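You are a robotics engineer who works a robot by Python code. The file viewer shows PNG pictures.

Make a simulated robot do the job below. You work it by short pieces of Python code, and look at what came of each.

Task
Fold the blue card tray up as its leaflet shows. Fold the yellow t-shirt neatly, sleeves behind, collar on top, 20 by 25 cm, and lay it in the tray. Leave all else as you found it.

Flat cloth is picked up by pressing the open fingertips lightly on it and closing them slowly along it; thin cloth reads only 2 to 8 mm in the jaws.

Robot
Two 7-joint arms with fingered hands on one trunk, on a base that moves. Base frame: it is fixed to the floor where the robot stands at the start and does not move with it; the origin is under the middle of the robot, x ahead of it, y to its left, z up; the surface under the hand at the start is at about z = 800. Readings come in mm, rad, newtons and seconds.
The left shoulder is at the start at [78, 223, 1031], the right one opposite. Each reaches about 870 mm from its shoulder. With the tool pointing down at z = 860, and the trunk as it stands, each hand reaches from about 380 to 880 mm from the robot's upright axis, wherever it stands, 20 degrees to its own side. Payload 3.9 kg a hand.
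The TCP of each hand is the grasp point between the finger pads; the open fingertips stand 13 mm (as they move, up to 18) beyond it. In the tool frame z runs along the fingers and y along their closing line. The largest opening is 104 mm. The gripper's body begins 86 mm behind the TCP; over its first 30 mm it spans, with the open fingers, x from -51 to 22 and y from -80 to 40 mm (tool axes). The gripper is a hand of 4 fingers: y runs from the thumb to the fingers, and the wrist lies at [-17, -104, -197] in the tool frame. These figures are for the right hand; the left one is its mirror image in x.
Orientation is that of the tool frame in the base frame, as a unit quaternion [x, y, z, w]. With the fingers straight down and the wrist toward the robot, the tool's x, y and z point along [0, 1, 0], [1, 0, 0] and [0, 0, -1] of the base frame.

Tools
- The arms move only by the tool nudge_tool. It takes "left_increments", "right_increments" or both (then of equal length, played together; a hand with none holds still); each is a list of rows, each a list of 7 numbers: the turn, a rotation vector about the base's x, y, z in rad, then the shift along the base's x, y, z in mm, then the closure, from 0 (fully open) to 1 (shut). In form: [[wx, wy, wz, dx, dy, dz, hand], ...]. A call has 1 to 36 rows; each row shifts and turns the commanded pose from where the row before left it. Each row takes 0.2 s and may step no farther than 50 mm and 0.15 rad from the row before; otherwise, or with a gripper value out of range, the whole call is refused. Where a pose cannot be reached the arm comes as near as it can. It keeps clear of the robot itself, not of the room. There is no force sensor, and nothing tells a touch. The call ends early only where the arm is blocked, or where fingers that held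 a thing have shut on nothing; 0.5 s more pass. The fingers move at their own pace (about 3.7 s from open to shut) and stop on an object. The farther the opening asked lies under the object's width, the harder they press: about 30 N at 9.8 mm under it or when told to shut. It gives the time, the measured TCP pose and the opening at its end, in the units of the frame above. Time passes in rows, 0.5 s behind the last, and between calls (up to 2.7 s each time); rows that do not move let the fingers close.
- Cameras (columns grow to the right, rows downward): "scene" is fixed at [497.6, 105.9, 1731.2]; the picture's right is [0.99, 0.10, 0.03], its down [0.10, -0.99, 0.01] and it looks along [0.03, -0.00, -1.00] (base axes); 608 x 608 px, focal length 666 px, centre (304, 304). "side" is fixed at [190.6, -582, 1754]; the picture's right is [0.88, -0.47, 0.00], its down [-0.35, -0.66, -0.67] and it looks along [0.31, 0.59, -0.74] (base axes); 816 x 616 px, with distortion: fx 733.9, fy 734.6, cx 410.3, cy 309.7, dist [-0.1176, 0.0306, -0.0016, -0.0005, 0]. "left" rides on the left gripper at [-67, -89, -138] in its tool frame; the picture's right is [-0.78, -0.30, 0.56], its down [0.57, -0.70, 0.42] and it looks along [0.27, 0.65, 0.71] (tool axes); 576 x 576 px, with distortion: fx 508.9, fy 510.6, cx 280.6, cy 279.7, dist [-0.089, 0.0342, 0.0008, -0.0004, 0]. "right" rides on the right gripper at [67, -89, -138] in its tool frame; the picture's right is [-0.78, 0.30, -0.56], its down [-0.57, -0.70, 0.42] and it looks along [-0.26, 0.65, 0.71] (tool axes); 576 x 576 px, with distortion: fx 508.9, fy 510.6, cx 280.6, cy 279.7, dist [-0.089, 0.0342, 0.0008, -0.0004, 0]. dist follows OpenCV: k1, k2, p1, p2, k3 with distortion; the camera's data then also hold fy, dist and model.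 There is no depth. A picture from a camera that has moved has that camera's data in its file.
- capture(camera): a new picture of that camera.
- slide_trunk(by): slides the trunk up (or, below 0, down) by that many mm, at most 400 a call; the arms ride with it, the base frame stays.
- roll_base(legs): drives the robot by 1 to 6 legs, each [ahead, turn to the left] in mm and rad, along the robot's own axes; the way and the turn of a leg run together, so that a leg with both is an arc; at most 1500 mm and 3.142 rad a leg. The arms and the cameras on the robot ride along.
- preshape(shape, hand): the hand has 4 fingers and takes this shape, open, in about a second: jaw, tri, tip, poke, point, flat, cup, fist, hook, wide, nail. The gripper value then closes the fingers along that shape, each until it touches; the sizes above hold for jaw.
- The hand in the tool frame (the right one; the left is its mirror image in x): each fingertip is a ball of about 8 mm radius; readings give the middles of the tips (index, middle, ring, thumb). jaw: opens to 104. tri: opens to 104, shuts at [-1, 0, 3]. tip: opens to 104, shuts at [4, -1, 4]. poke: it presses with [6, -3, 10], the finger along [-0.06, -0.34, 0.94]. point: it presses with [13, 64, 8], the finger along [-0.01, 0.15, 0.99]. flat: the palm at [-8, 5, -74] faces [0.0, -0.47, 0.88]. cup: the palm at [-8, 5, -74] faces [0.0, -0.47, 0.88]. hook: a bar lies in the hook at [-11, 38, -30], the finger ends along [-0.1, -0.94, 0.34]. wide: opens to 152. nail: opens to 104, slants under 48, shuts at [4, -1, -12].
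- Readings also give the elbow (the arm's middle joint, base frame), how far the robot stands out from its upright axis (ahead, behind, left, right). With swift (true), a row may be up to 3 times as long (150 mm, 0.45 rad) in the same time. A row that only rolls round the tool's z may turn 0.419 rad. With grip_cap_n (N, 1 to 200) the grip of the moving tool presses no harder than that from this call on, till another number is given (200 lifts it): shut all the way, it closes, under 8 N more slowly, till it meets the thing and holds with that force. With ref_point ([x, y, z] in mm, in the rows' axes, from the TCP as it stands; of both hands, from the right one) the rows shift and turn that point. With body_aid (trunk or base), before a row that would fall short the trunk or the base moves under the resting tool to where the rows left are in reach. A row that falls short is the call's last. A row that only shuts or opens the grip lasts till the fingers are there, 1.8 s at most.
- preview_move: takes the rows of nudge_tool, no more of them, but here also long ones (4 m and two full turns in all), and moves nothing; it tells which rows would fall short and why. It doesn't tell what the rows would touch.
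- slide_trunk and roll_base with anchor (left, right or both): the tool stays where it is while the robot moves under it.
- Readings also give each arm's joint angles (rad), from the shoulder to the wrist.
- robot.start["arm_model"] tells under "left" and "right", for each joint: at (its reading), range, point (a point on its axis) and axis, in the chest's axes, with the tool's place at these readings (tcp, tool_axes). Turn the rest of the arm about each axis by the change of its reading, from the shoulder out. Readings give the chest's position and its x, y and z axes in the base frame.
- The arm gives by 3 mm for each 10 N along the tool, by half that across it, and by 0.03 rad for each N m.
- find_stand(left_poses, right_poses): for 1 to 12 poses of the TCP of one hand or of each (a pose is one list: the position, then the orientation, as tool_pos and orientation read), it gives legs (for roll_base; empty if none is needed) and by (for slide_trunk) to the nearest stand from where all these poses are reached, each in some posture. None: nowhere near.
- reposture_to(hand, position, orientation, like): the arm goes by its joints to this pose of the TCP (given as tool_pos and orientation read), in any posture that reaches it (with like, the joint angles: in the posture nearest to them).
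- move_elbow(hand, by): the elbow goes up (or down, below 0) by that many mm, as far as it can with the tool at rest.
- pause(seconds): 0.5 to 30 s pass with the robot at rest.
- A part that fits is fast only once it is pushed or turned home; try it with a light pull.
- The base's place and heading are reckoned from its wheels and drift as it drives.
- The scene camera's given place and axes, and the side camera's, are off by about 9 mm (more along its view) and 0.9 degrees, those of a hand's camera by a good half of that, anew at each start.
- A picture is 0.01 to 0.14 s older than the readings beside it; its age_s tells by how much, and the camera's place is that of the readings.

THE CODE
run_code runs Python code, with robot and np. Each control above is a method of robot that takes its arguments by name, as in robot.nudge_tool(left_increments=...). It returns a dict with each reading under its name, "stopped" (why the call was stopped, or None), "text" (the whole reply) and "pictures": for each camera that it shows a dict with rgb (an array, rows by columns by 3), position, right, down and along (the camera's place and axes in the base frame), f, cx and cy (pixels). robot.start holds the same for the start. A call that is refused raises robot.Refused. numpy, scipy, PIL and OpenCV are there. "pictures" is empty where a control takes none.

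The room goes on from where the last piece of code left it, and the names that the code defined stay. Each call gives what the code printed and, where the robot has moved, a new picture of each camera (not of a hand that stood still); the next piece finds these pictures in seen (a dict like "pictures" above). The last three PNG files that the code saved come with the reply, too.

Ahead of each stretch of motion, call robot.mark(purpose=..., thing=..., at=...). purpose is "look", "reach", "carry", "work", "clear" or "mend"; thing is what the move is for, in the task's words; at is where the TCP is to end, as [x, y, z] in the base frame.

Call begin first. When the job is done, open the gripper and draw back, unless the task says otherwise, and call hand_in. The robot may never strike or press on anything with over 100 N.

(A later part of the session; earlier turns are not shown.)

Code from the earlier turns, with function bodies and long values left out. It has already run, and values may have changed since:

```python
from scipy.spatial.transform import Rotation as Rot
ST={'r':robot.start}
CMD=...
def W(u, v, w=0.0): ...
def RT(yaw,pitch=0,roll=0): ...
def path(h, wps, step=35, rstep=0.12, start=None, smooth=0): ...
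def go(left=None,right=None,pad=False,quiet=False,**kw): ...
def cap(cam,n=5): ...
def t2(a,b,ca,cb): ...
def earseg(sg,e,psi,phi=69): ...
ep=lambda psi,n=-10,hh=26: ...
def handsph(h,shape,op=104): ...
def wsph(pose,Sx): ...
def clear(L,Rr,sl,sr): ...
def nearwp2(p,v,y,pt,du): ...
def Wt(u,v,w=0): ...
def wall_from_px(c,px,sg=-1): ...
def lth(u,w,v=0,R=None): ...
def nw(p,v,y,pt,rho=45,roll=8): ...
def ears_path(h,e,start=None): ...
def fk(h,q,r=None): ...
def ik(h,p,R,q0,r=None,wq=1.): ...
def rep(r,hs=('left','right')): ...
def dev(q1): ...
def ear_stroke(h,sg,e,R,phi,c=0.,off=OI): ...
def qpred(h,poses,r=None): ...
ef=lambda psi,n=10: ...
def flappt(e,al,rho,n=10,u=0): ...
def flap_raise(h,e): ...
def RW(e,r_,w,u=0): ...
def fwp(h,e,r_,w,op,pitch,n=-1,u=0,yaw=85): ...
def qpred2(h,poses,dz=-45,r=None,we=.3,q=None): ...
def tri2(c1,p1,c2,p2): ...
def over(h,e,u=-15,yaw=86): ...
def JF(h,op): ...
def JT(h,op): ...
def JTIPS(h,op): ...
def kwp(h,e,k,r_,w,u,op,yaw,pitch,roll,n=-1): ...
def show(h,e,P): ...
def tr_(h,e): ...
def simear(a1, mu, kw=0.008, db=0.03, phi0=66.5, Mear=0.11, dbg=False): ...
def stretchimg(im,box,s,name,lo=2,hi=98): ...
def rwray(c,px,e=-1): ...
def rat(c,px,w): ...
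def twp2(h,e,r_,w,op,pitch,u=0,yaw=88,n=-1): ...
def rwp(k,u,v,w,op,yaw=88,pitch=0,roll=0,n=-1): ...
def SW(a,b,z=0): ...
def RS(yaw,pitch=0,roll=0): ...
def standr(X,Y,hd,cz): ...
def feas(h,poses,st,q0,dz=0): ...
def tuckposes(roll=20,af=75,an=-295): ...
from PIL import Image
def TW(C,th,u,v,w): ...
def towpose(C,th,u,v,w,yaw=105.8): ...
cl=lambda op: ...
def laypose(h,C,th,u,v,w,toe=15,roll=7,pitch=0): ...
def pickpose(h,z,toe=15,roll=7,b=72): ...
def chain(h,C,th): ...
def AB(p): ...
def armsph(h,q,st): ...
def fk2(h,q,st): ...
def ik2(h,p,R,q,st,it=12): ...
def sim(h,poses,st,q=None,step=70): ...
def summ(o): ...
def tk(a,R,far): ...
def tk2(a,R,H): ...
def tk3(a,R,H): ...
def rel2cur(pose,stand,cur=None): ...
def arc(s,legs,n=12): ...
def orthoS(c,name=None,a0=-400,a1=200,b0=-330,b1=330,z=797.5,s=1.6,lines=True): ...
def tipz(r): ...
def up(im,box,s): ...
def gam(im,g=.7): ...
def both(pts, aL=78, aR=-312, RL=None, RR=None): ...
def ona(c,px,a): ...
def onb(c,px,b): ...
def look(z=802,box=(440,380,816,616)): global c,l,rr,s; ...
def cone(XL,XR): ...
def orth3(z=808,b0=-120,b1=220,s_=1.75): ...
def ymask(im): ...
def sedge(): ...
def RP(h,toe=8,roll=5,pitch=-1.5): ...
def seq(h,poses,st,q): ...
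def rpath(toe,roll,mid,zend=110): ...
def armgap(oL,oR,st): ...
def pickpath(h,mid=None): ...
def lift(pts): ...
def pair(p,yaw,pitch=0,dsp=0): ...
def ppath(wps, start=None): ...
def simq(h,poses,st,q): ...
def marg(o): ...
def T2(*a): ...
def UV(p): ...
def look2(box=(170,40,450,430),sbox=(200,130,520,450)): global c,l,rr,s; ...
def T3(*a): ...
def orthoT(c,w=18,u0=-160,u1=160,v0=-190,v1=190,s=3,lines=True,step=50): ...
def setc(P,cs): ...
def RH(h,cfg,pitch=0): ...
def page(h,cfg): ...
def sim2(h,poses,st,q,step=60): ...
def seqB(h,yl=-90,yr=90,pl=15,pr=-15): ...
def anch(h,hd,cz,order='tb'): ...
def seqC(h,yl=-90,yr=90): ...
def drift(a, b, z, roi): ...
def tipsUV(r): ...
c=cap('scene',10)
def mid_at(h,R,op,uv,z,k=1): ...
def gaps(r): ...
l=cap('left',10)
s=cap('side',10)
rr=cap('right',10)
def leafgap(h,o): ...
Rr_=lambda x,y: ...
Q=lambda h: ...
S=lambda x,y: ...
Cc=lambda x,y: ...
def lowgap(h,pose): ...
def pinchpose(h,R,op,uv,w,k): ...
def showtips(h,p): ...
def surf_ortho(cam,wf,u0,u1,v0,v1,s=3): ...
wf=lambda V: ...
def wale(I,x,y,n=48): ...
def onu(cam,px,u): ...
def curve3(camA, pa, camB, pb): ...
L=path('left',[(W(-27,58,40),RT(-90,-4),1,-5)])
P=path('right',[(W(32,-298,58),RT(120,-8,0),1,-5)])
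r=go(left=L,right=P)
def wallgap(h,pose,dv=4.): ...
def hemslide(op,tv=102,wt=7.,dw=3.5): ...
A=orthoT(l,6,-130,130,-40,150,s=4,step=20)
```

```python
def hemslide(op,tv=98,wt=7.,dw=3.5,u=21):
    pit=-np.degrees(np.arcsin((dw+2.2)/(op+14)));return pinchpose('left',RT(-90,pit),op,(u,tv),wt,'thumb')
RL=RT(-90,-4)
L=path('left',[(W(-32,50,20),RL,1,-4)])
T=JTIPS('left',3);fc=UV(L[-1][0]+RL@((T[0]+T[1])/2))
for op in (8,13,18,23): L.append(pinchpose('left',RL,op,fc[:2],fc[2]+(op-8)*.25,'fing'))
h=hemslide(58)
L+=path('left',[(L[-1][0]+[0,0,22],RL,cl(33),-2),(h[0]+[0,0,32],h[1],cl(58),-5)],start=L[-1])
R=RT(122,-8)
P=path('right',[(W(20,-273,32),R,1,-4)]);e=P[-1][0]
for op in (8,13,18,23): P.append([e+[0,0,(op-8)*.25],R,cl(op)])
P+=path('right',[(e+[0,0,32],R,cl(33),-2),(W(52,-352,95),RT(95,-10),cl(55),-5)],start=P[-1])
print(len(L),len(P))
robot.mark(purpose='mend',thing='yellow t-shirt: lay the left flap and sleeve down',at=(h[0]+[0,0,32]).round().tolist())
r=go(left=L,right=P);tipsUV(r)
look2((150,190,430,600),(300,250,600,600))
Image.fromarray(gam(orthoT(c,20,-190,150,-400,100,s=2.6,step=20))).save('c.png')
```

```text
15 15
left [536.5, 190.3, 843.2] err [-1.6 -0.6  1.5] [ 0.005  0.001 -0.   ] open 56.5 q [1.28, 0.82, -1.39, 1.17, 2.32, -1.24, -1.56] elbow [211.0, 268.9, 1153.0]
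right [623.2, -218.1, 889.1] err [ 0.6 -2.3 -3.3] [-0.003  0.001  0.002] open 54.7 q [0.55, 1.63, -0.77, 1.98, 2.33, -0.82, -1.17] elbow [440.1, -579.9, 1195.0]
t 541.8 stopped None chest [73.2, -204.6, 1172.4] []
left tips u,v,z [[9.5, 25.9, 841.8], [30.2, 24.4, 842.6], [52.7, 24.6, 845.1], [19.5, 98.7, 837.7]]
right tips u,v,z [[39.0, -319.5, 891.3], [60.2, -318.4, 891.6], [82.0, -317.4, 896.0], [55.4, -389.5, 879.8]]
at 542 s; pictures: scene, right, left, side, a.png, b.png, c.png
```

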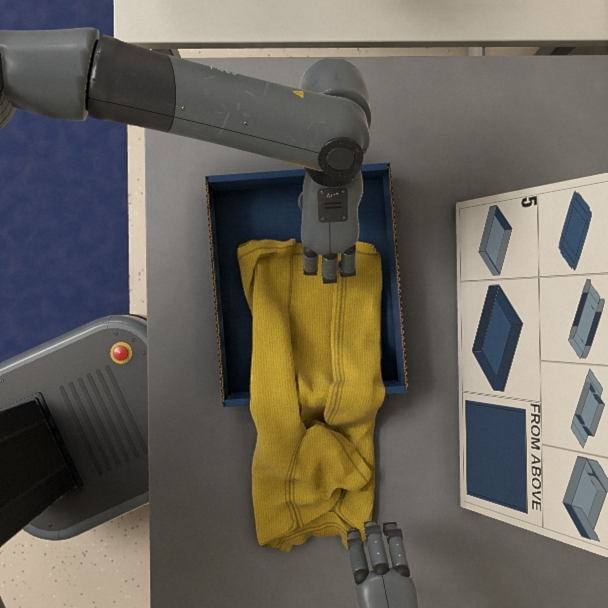

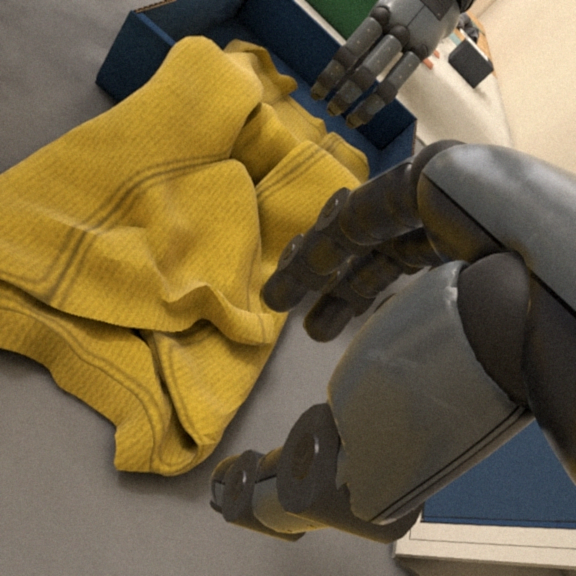

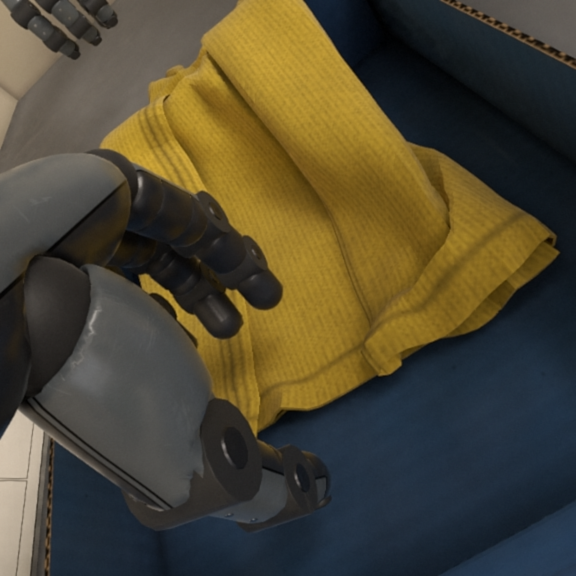

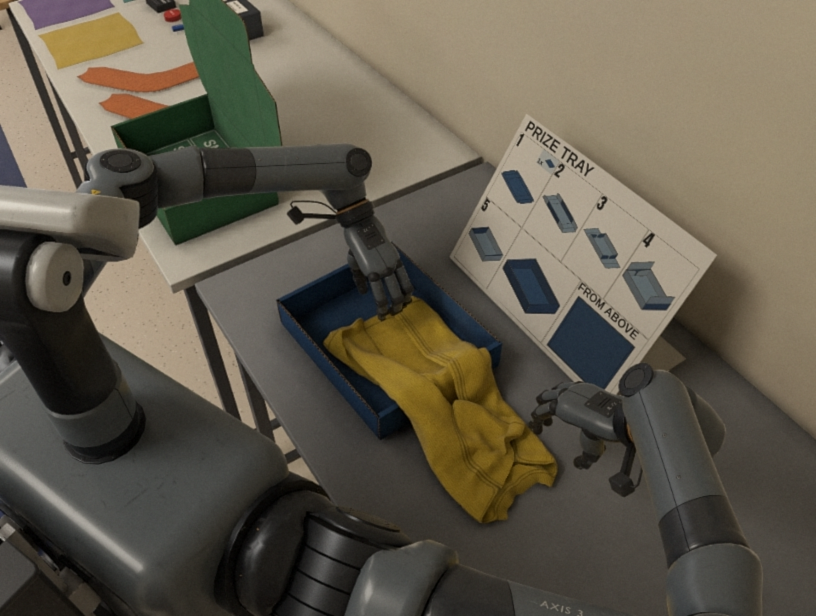

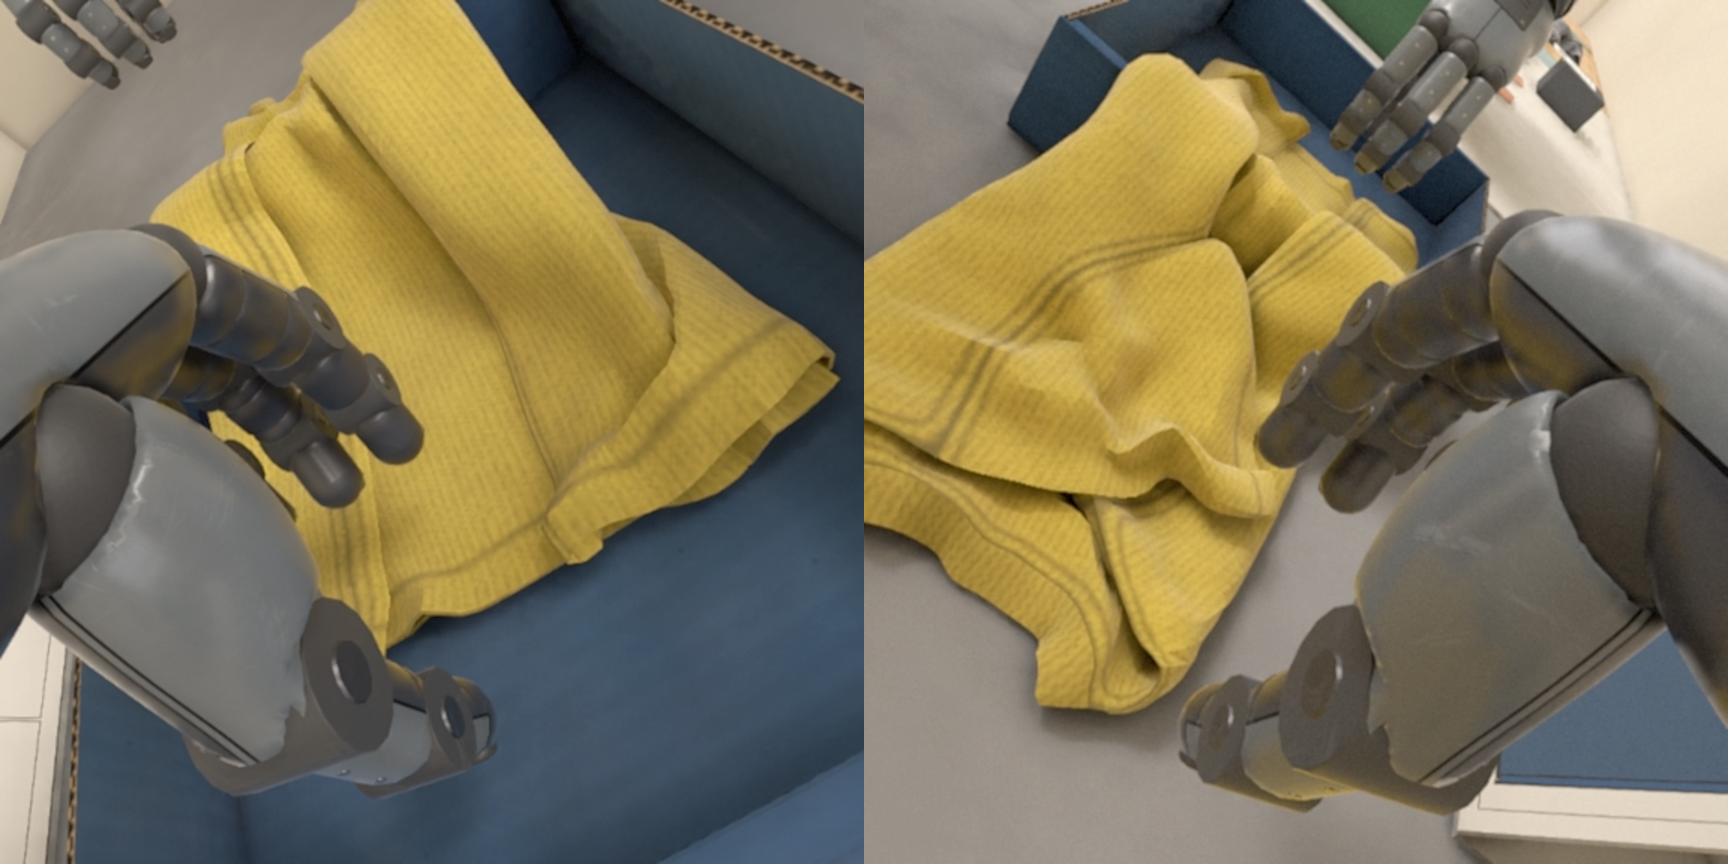

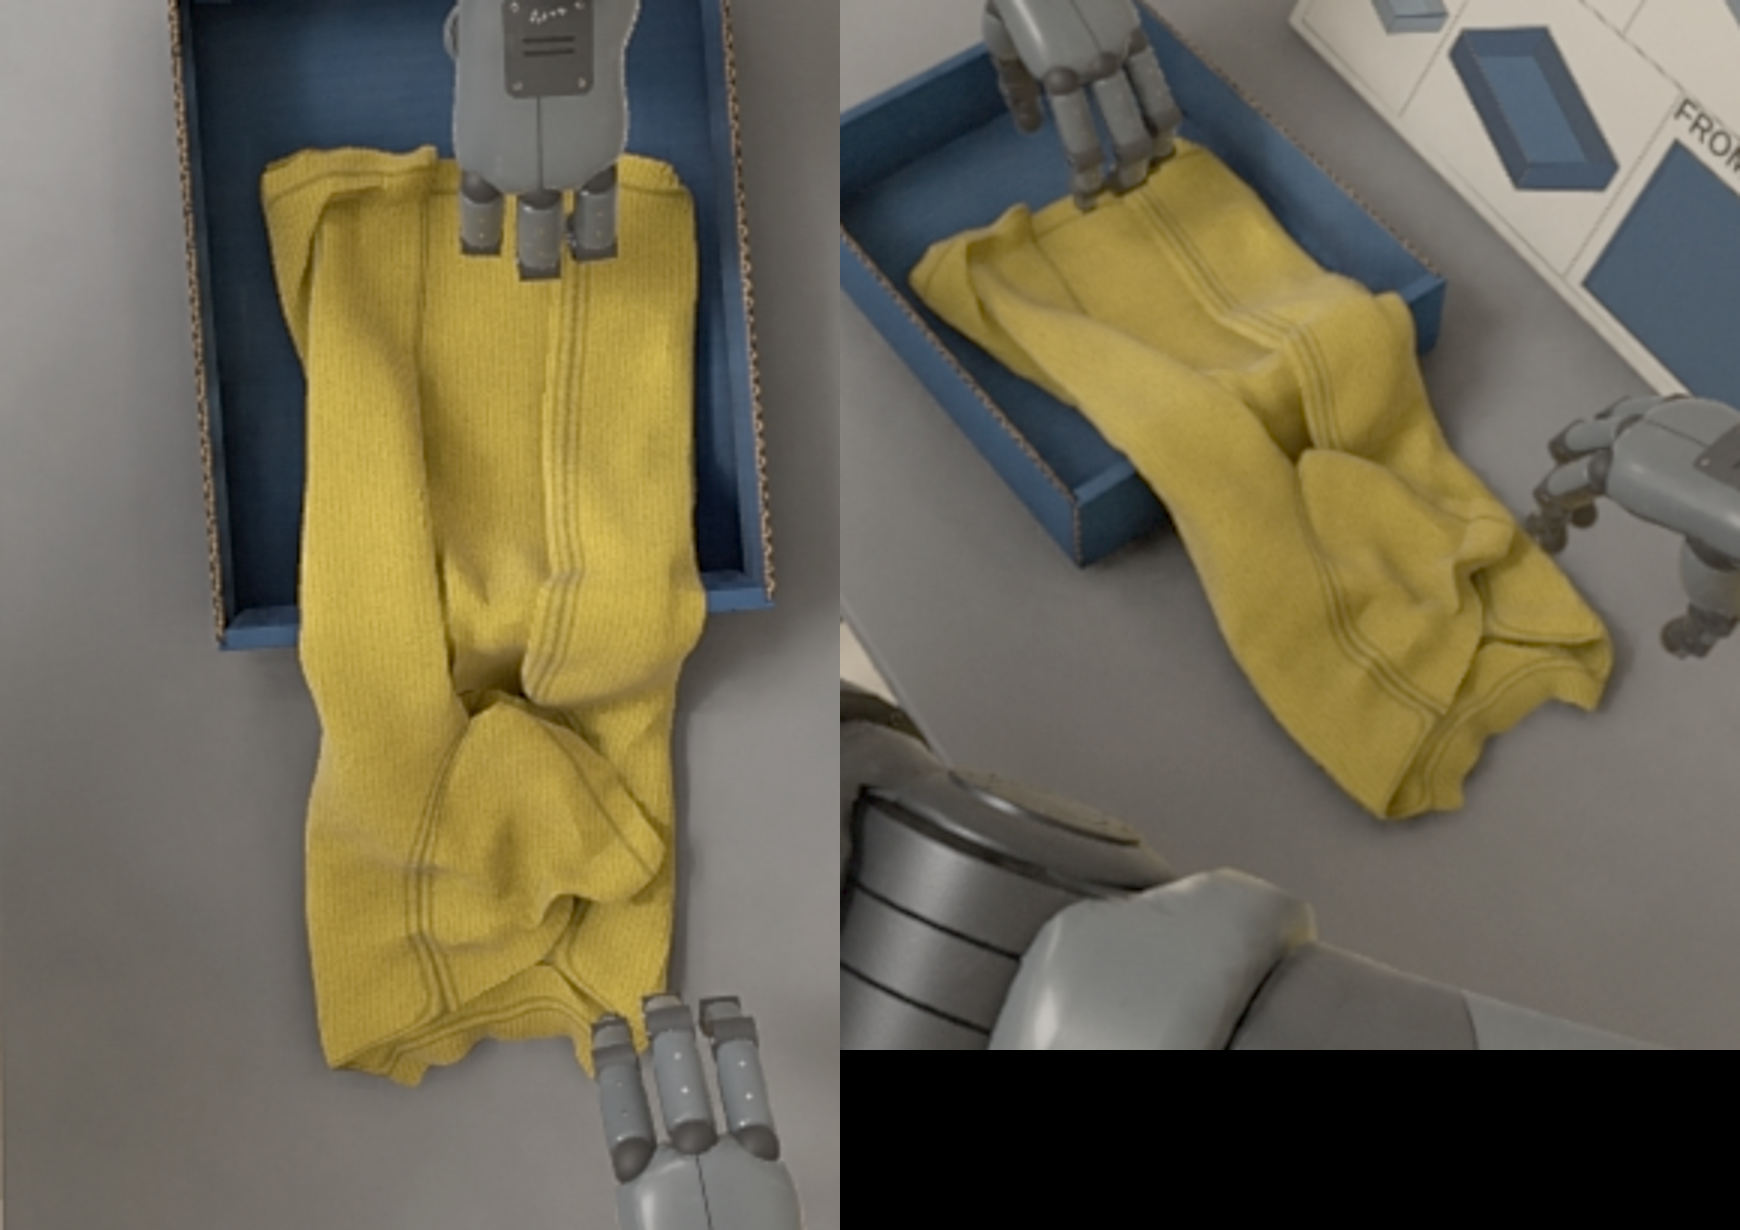

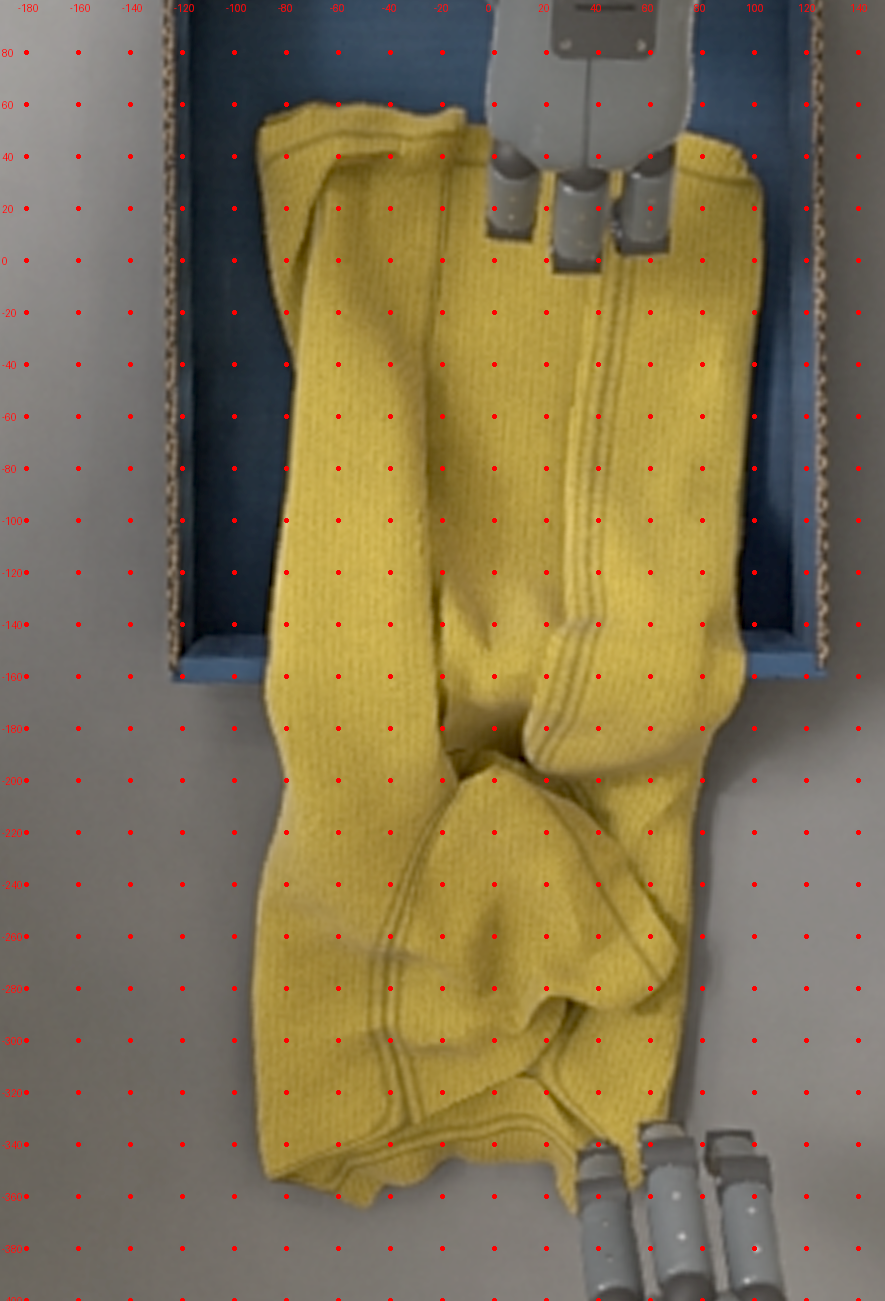

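```python
h=hemslide(58,wt=6.)
L=path('left',[(h[0]+[0,0,8],h[1],h[2],12),(h[0],h[1],h[2],4)])
for op in (54,50,46,42,38,34,31): L.append(hemslide(op,wt=6.))
robot.mark(purpose='mend',thing='yellow t-shirt: slide the hem forward in the tray',at=L[-1][0].round().tolist())
r=go(left=L);tipsUV(r)
look2((150,190,430,600),(300,250,600,600))
Image.fromarray(gam(orthoT(c,20,-190,150,-400,150,s=2.6,step=20))).save('c.png')
```

```text
left [535.5, 201.7, 812.2] err [-0.8 -2.8  3.5] [-0.001 -0.002 -0.002] open 25.9 q [1.22, 0.74, -1.36, 1.0, 2.35, -1.29, -1.68] elbow [218.9, 258.0, 1129.9]
t 544.7 stopped None chest [72.9, -205.1, 1171.3] []
left tips u,v,z [[10.0, 54.2, 811.5], [30.4, 51.5, 811.5], [50.2, 51.8, 813.9], [18.8, 83.8, 811.0]]
right tips u,v,z [[38.8, -319.6, 892.1], [60.0, -318.5, 892.5], [81.8, -317.5, 896.9], [55.2, -389.6, 880.6]]
at 545 s; pictures: scene, left, side, a.png, b.png, c.png
```

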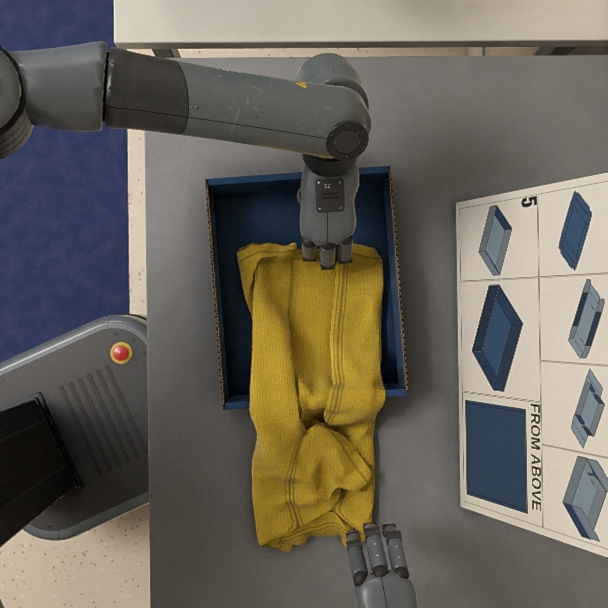

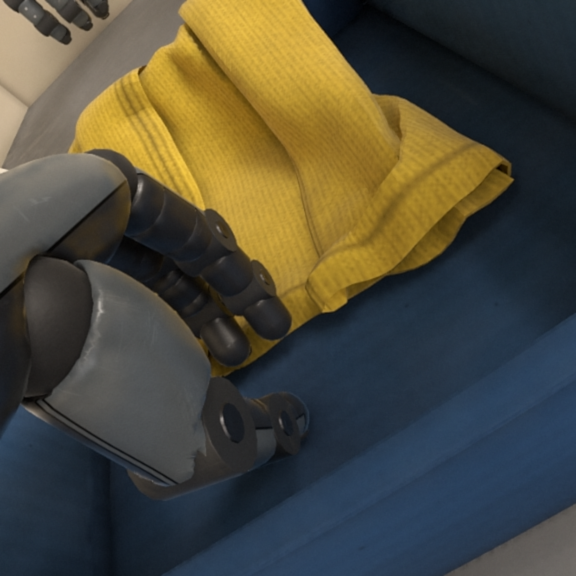

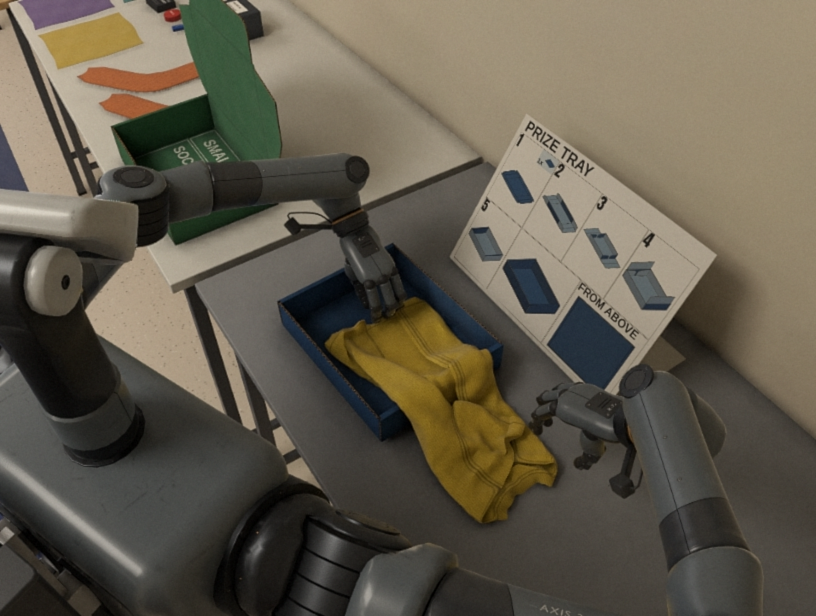

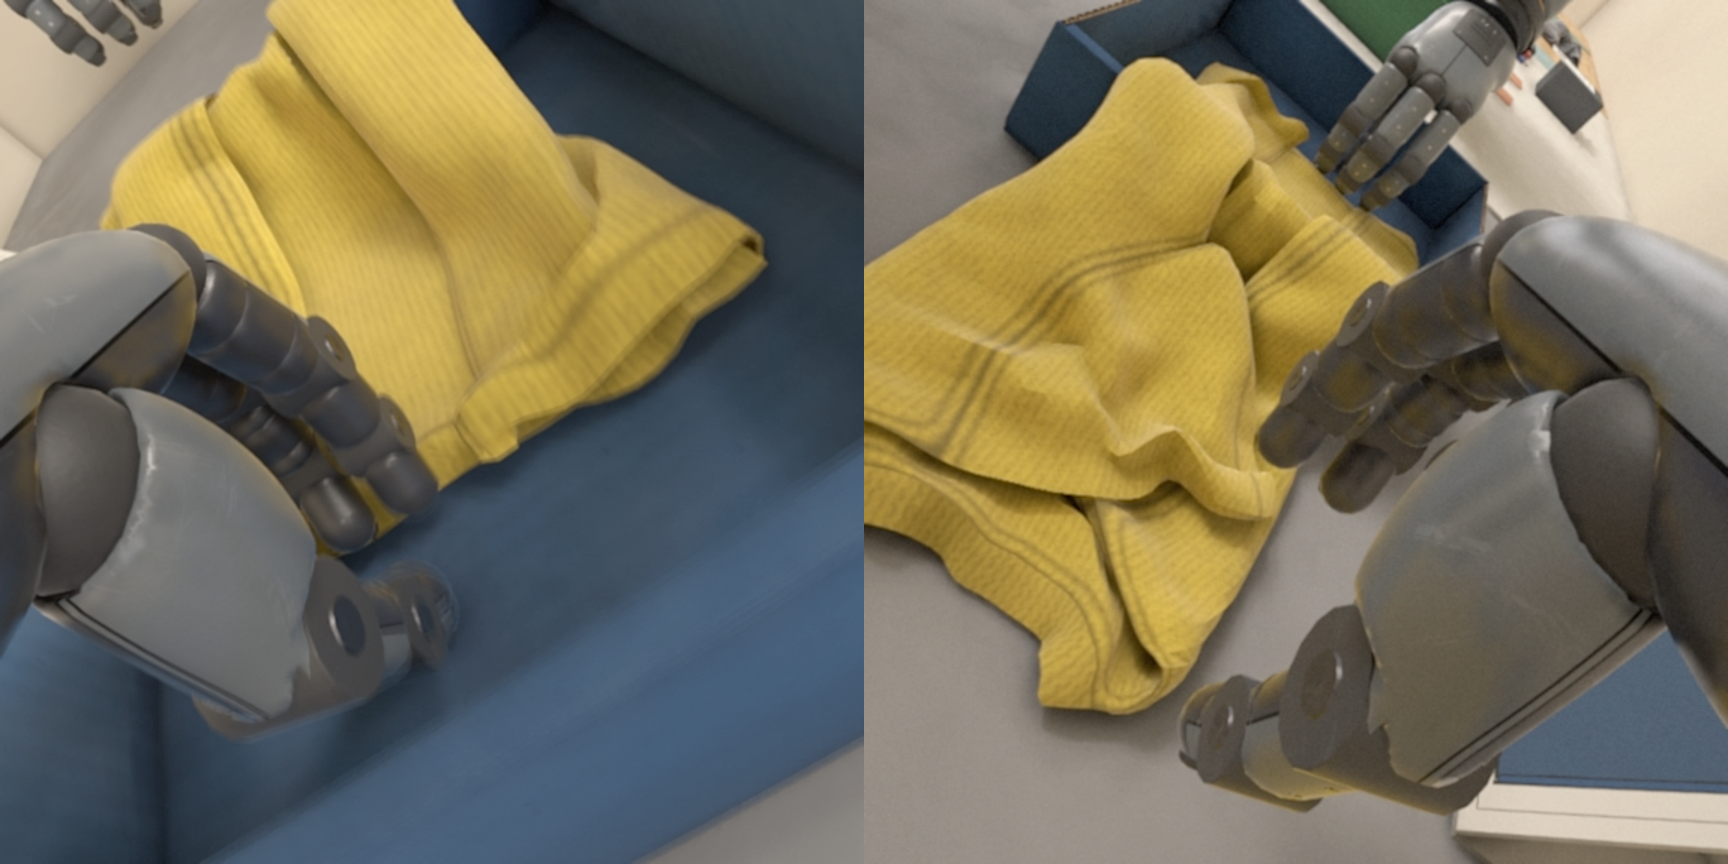

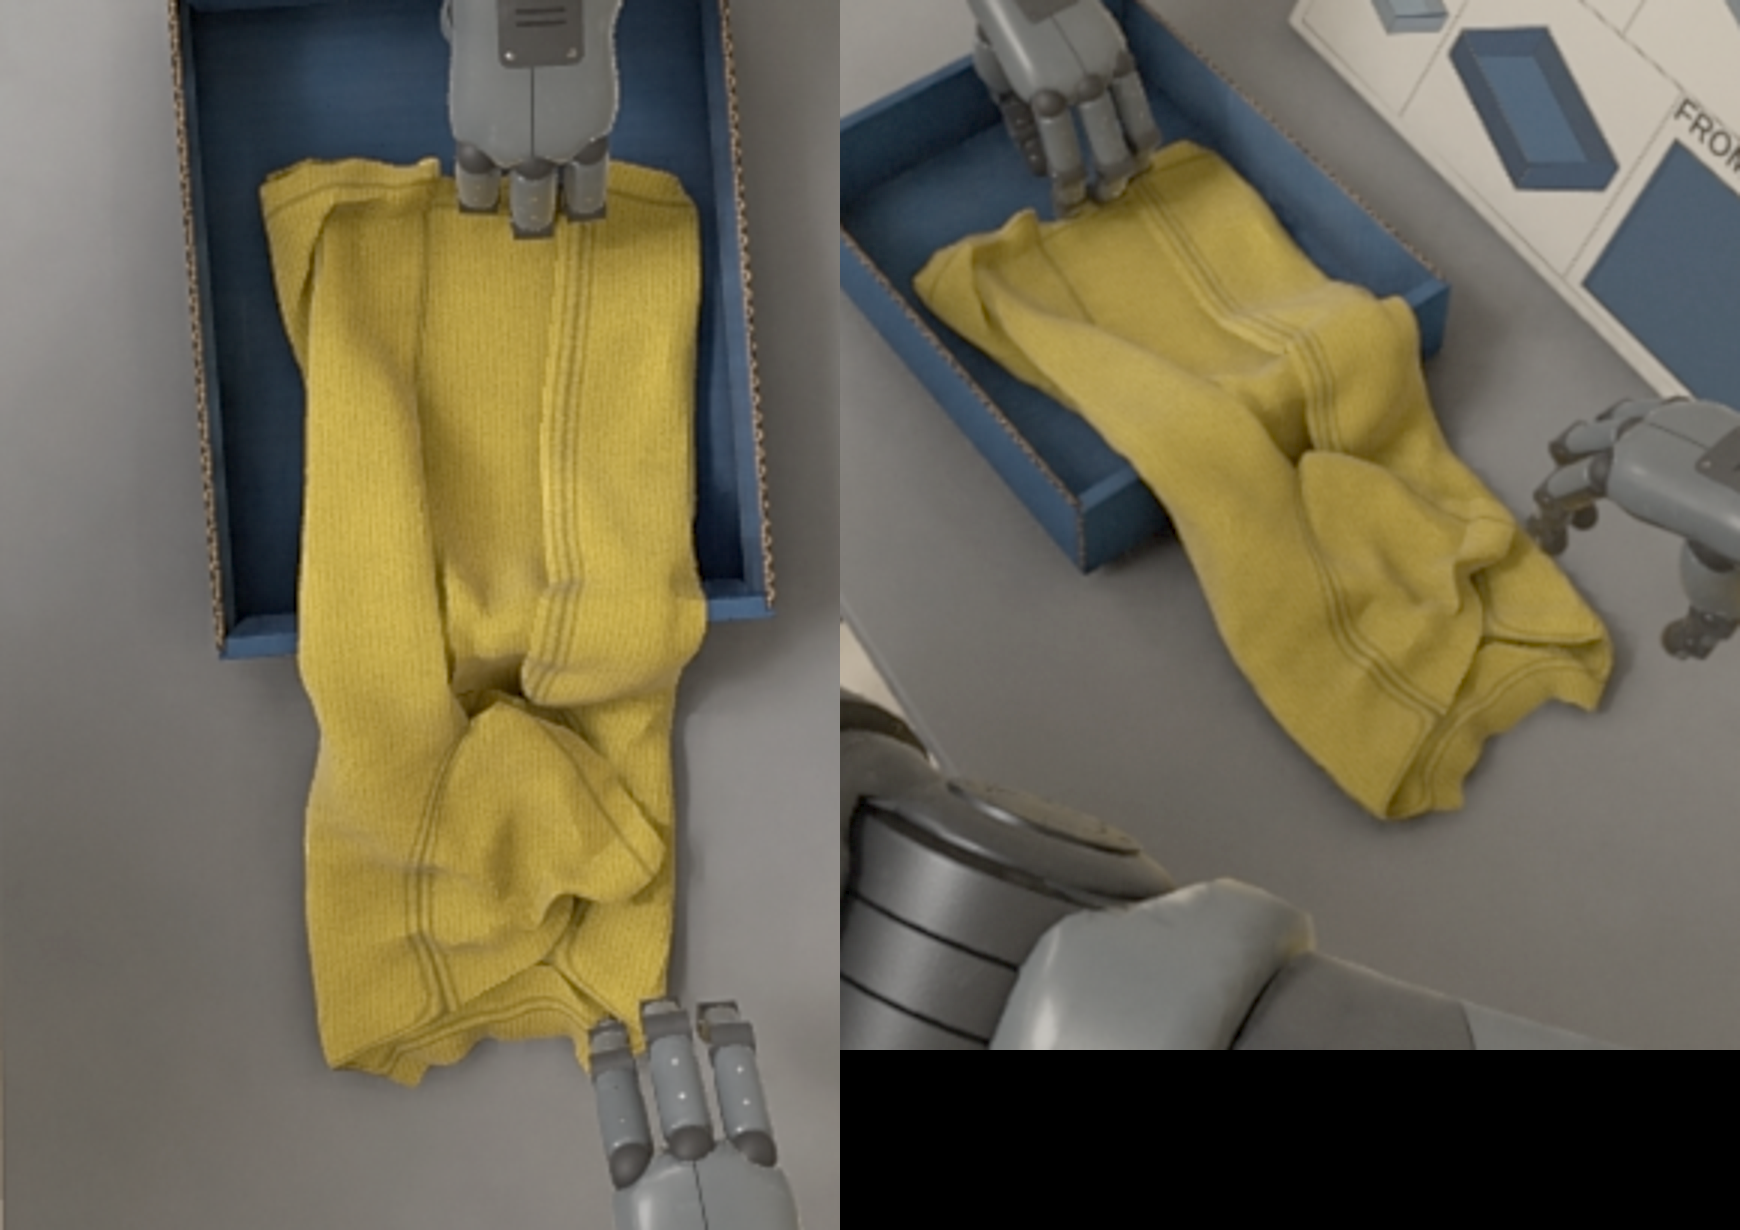

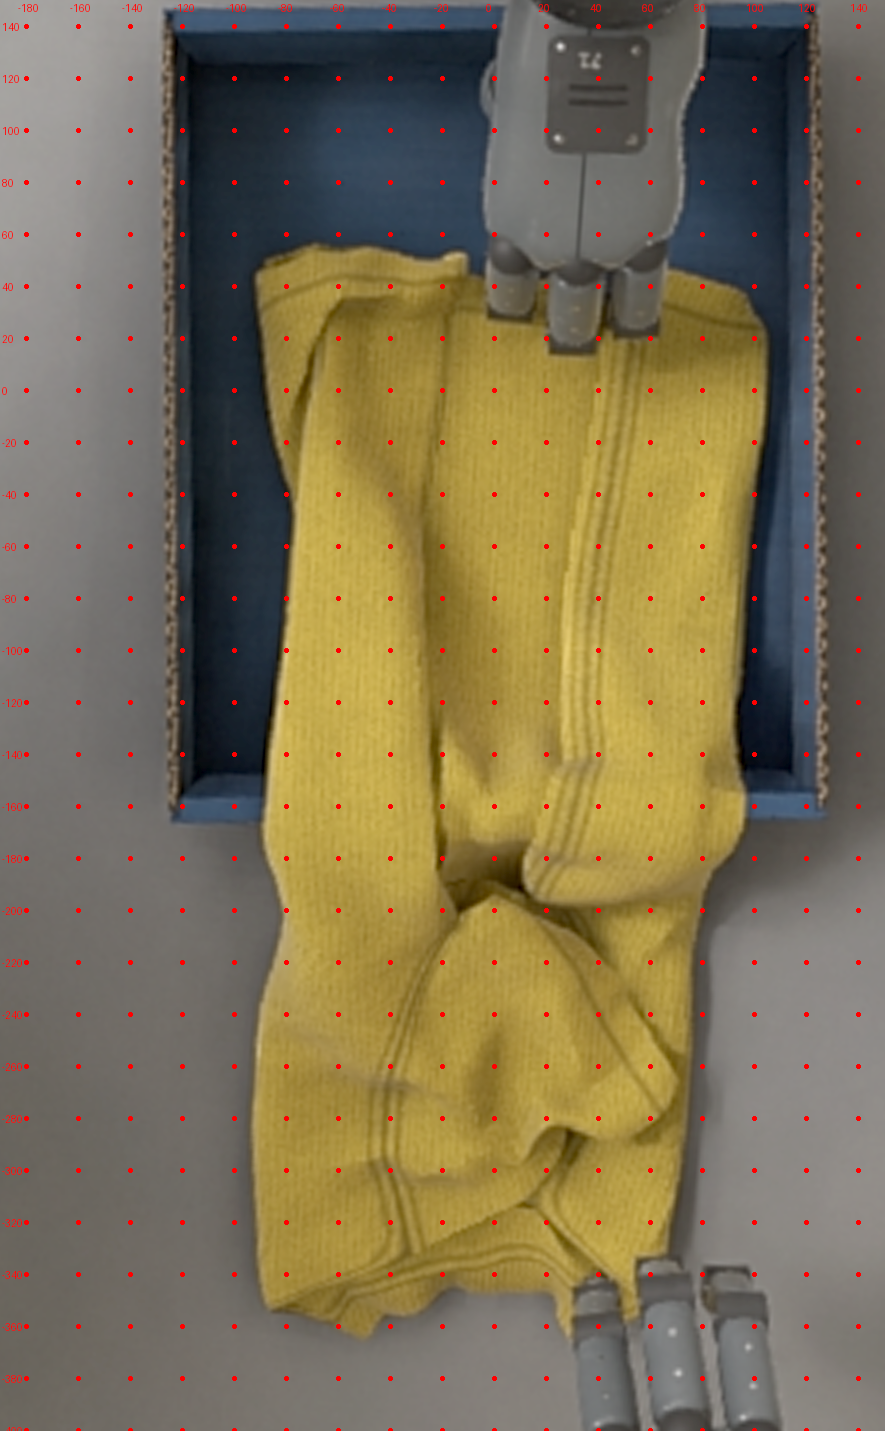

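```python
print(np.array(r['left_fingertips']), JTIPS('left',31).round(1))
print(Rot.from_quat(r['left_orientation']).as_matrix().round(3), UV(r['left_tool_pos']).round(1), UV(CMD['left'][0]).round(1))
l2=cap('left')
Image.fromarray(gam(up(l2['rgb'],(130,220,400,490),4.5),.5)).save('a.png')
Image.fromarray(gam(up(s['rgb'],(330,240,440,340),10),.5)).save('b.png')
Image.fromarray(gam(up(rr['rgb'],(270,40,430,180),7),.6)).save('c.png')
```

```text
[[ -9.8  18.9   3.1]
 [ 10.6  21.5   3.5]
 [ 30.4  21.5   1.1]
 [ -1.1 -10.6  -0.2]] [[ -9.   22.5   5.4]
 [ 10.6  23.    4. ]
 [ 33.   25.3   0.2]
 [  0.  -22.5   2.5]]
[[ 0.992  0.127  0.018]
 [ 0.128 -0.984 -0.127]
 [ 0.002  0.128 -0.992]] [19.9 73.3 14.8] [21.  76.  11.3]
at 545 s; pictures: a.png, b.png, c.png
```

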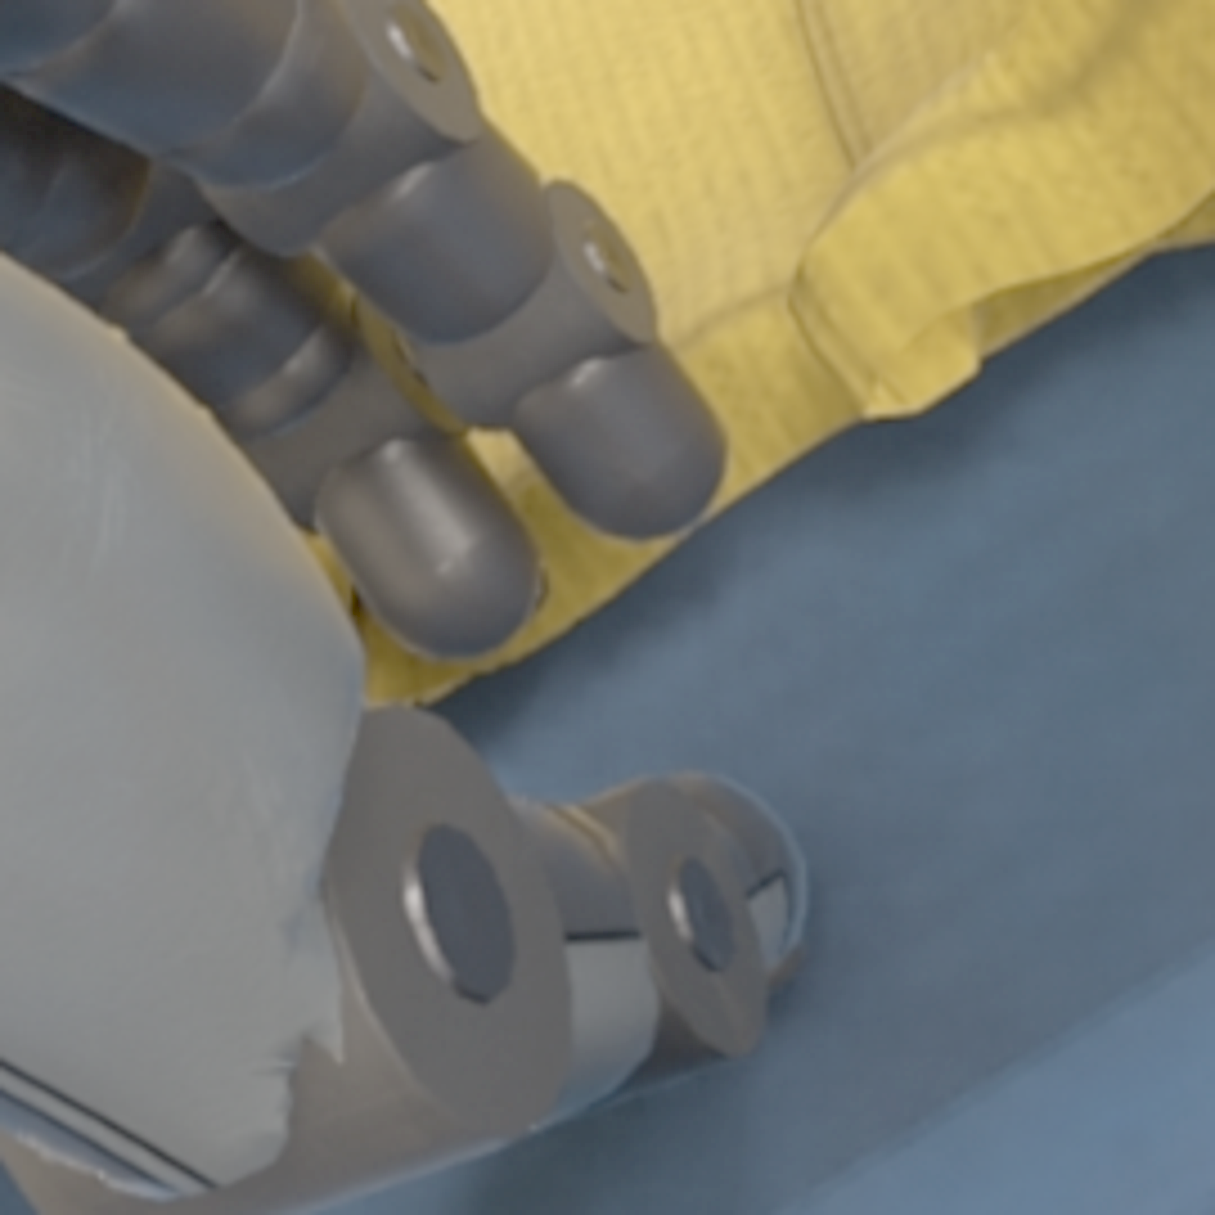

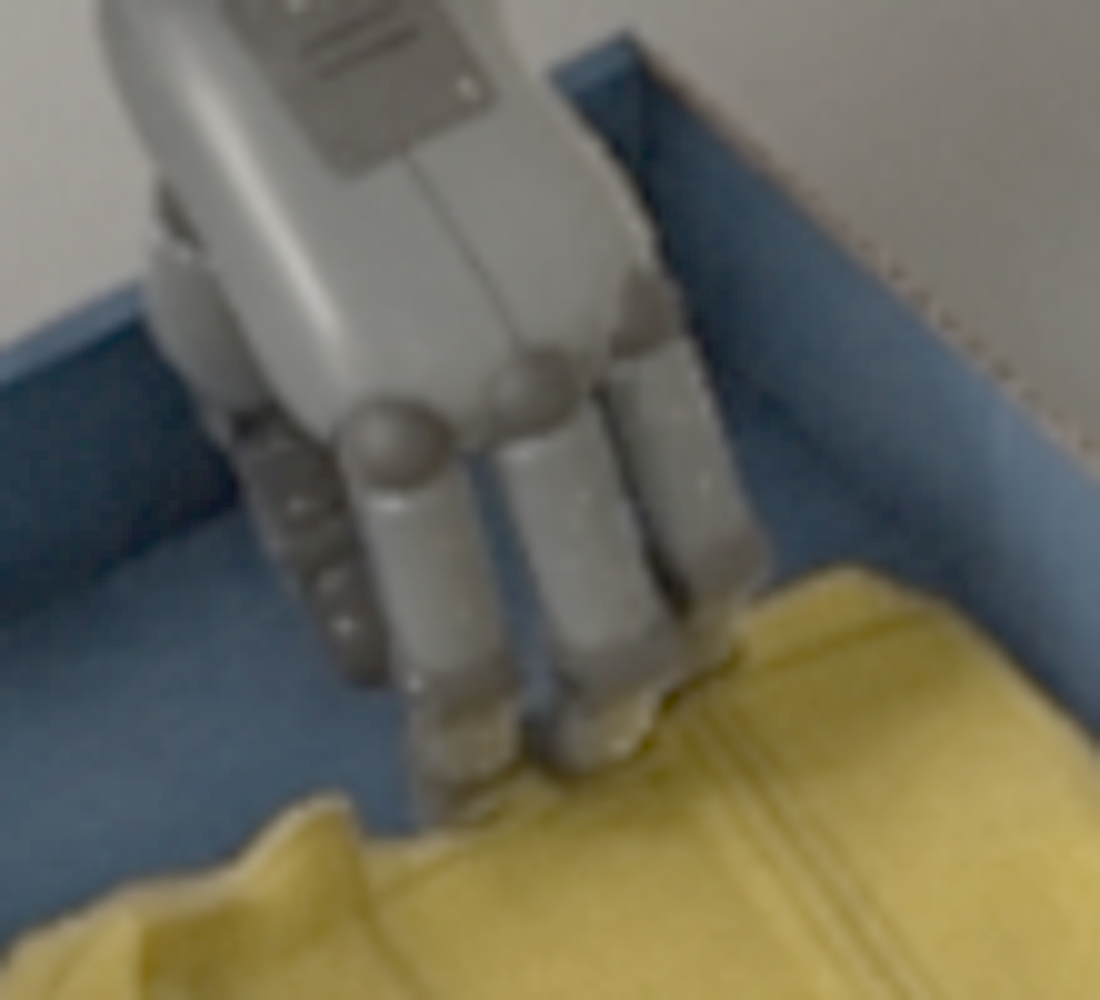

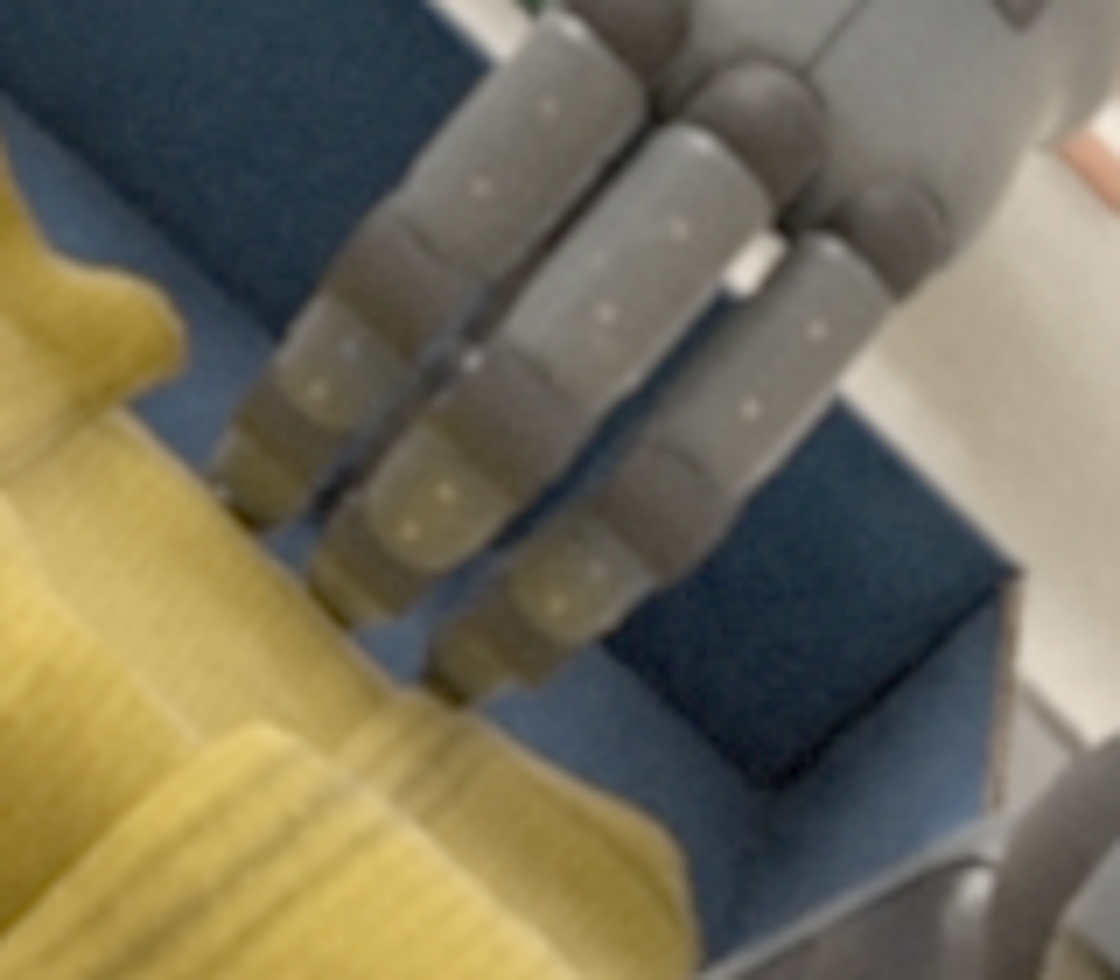

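```python
A=orthoT(c,60,-150,150,-190,-110,s=5,step=10);B=orthoT(rr,60,-150,150,-190,-110,s=5,step=10);C_=orthoT(l2,8,-150,150,0,100,s=5,step=10)
Image.fromarray(gam(np.vstack([A,B,C_]))).save('a.png')
for yaw,roll in ((90,-10),(110,-10)):
    R=RT(yaw,0,roll);off=JTIPS('right',3)[0];p=[W(109,-150,66)-R@off,R,1]
    showtips('right',p);o=sim2('right',[p],ST['r'],Q('right'));print(o[-1].round(2),leafgap('right',o[-1:]),armgap([np.r_[Q('left'),0]],o[-1:],ST['r']))
```

```text
[[109.0, -151.5, 66.0], [128.1, -151.0, 70.8], [149.5, -148.7, 78.4], [117.4, -165.5, 70.4]]
[ 0.98  1.05 -1.13  1.82  1.37 -0.77 -0.33  0.12] [76] [143]
[[109.5, -151.4, 66.0], [127.3, -144.4, 70.8], [146.6, -134.9, 78.4], [122.2, -161.7, 70.4]]
[ 0.99  0.96 -1.03  1.64  1.71 -0.95 -0.91  0.06] [86] [144]
at 545 s; pictures: a.png
```

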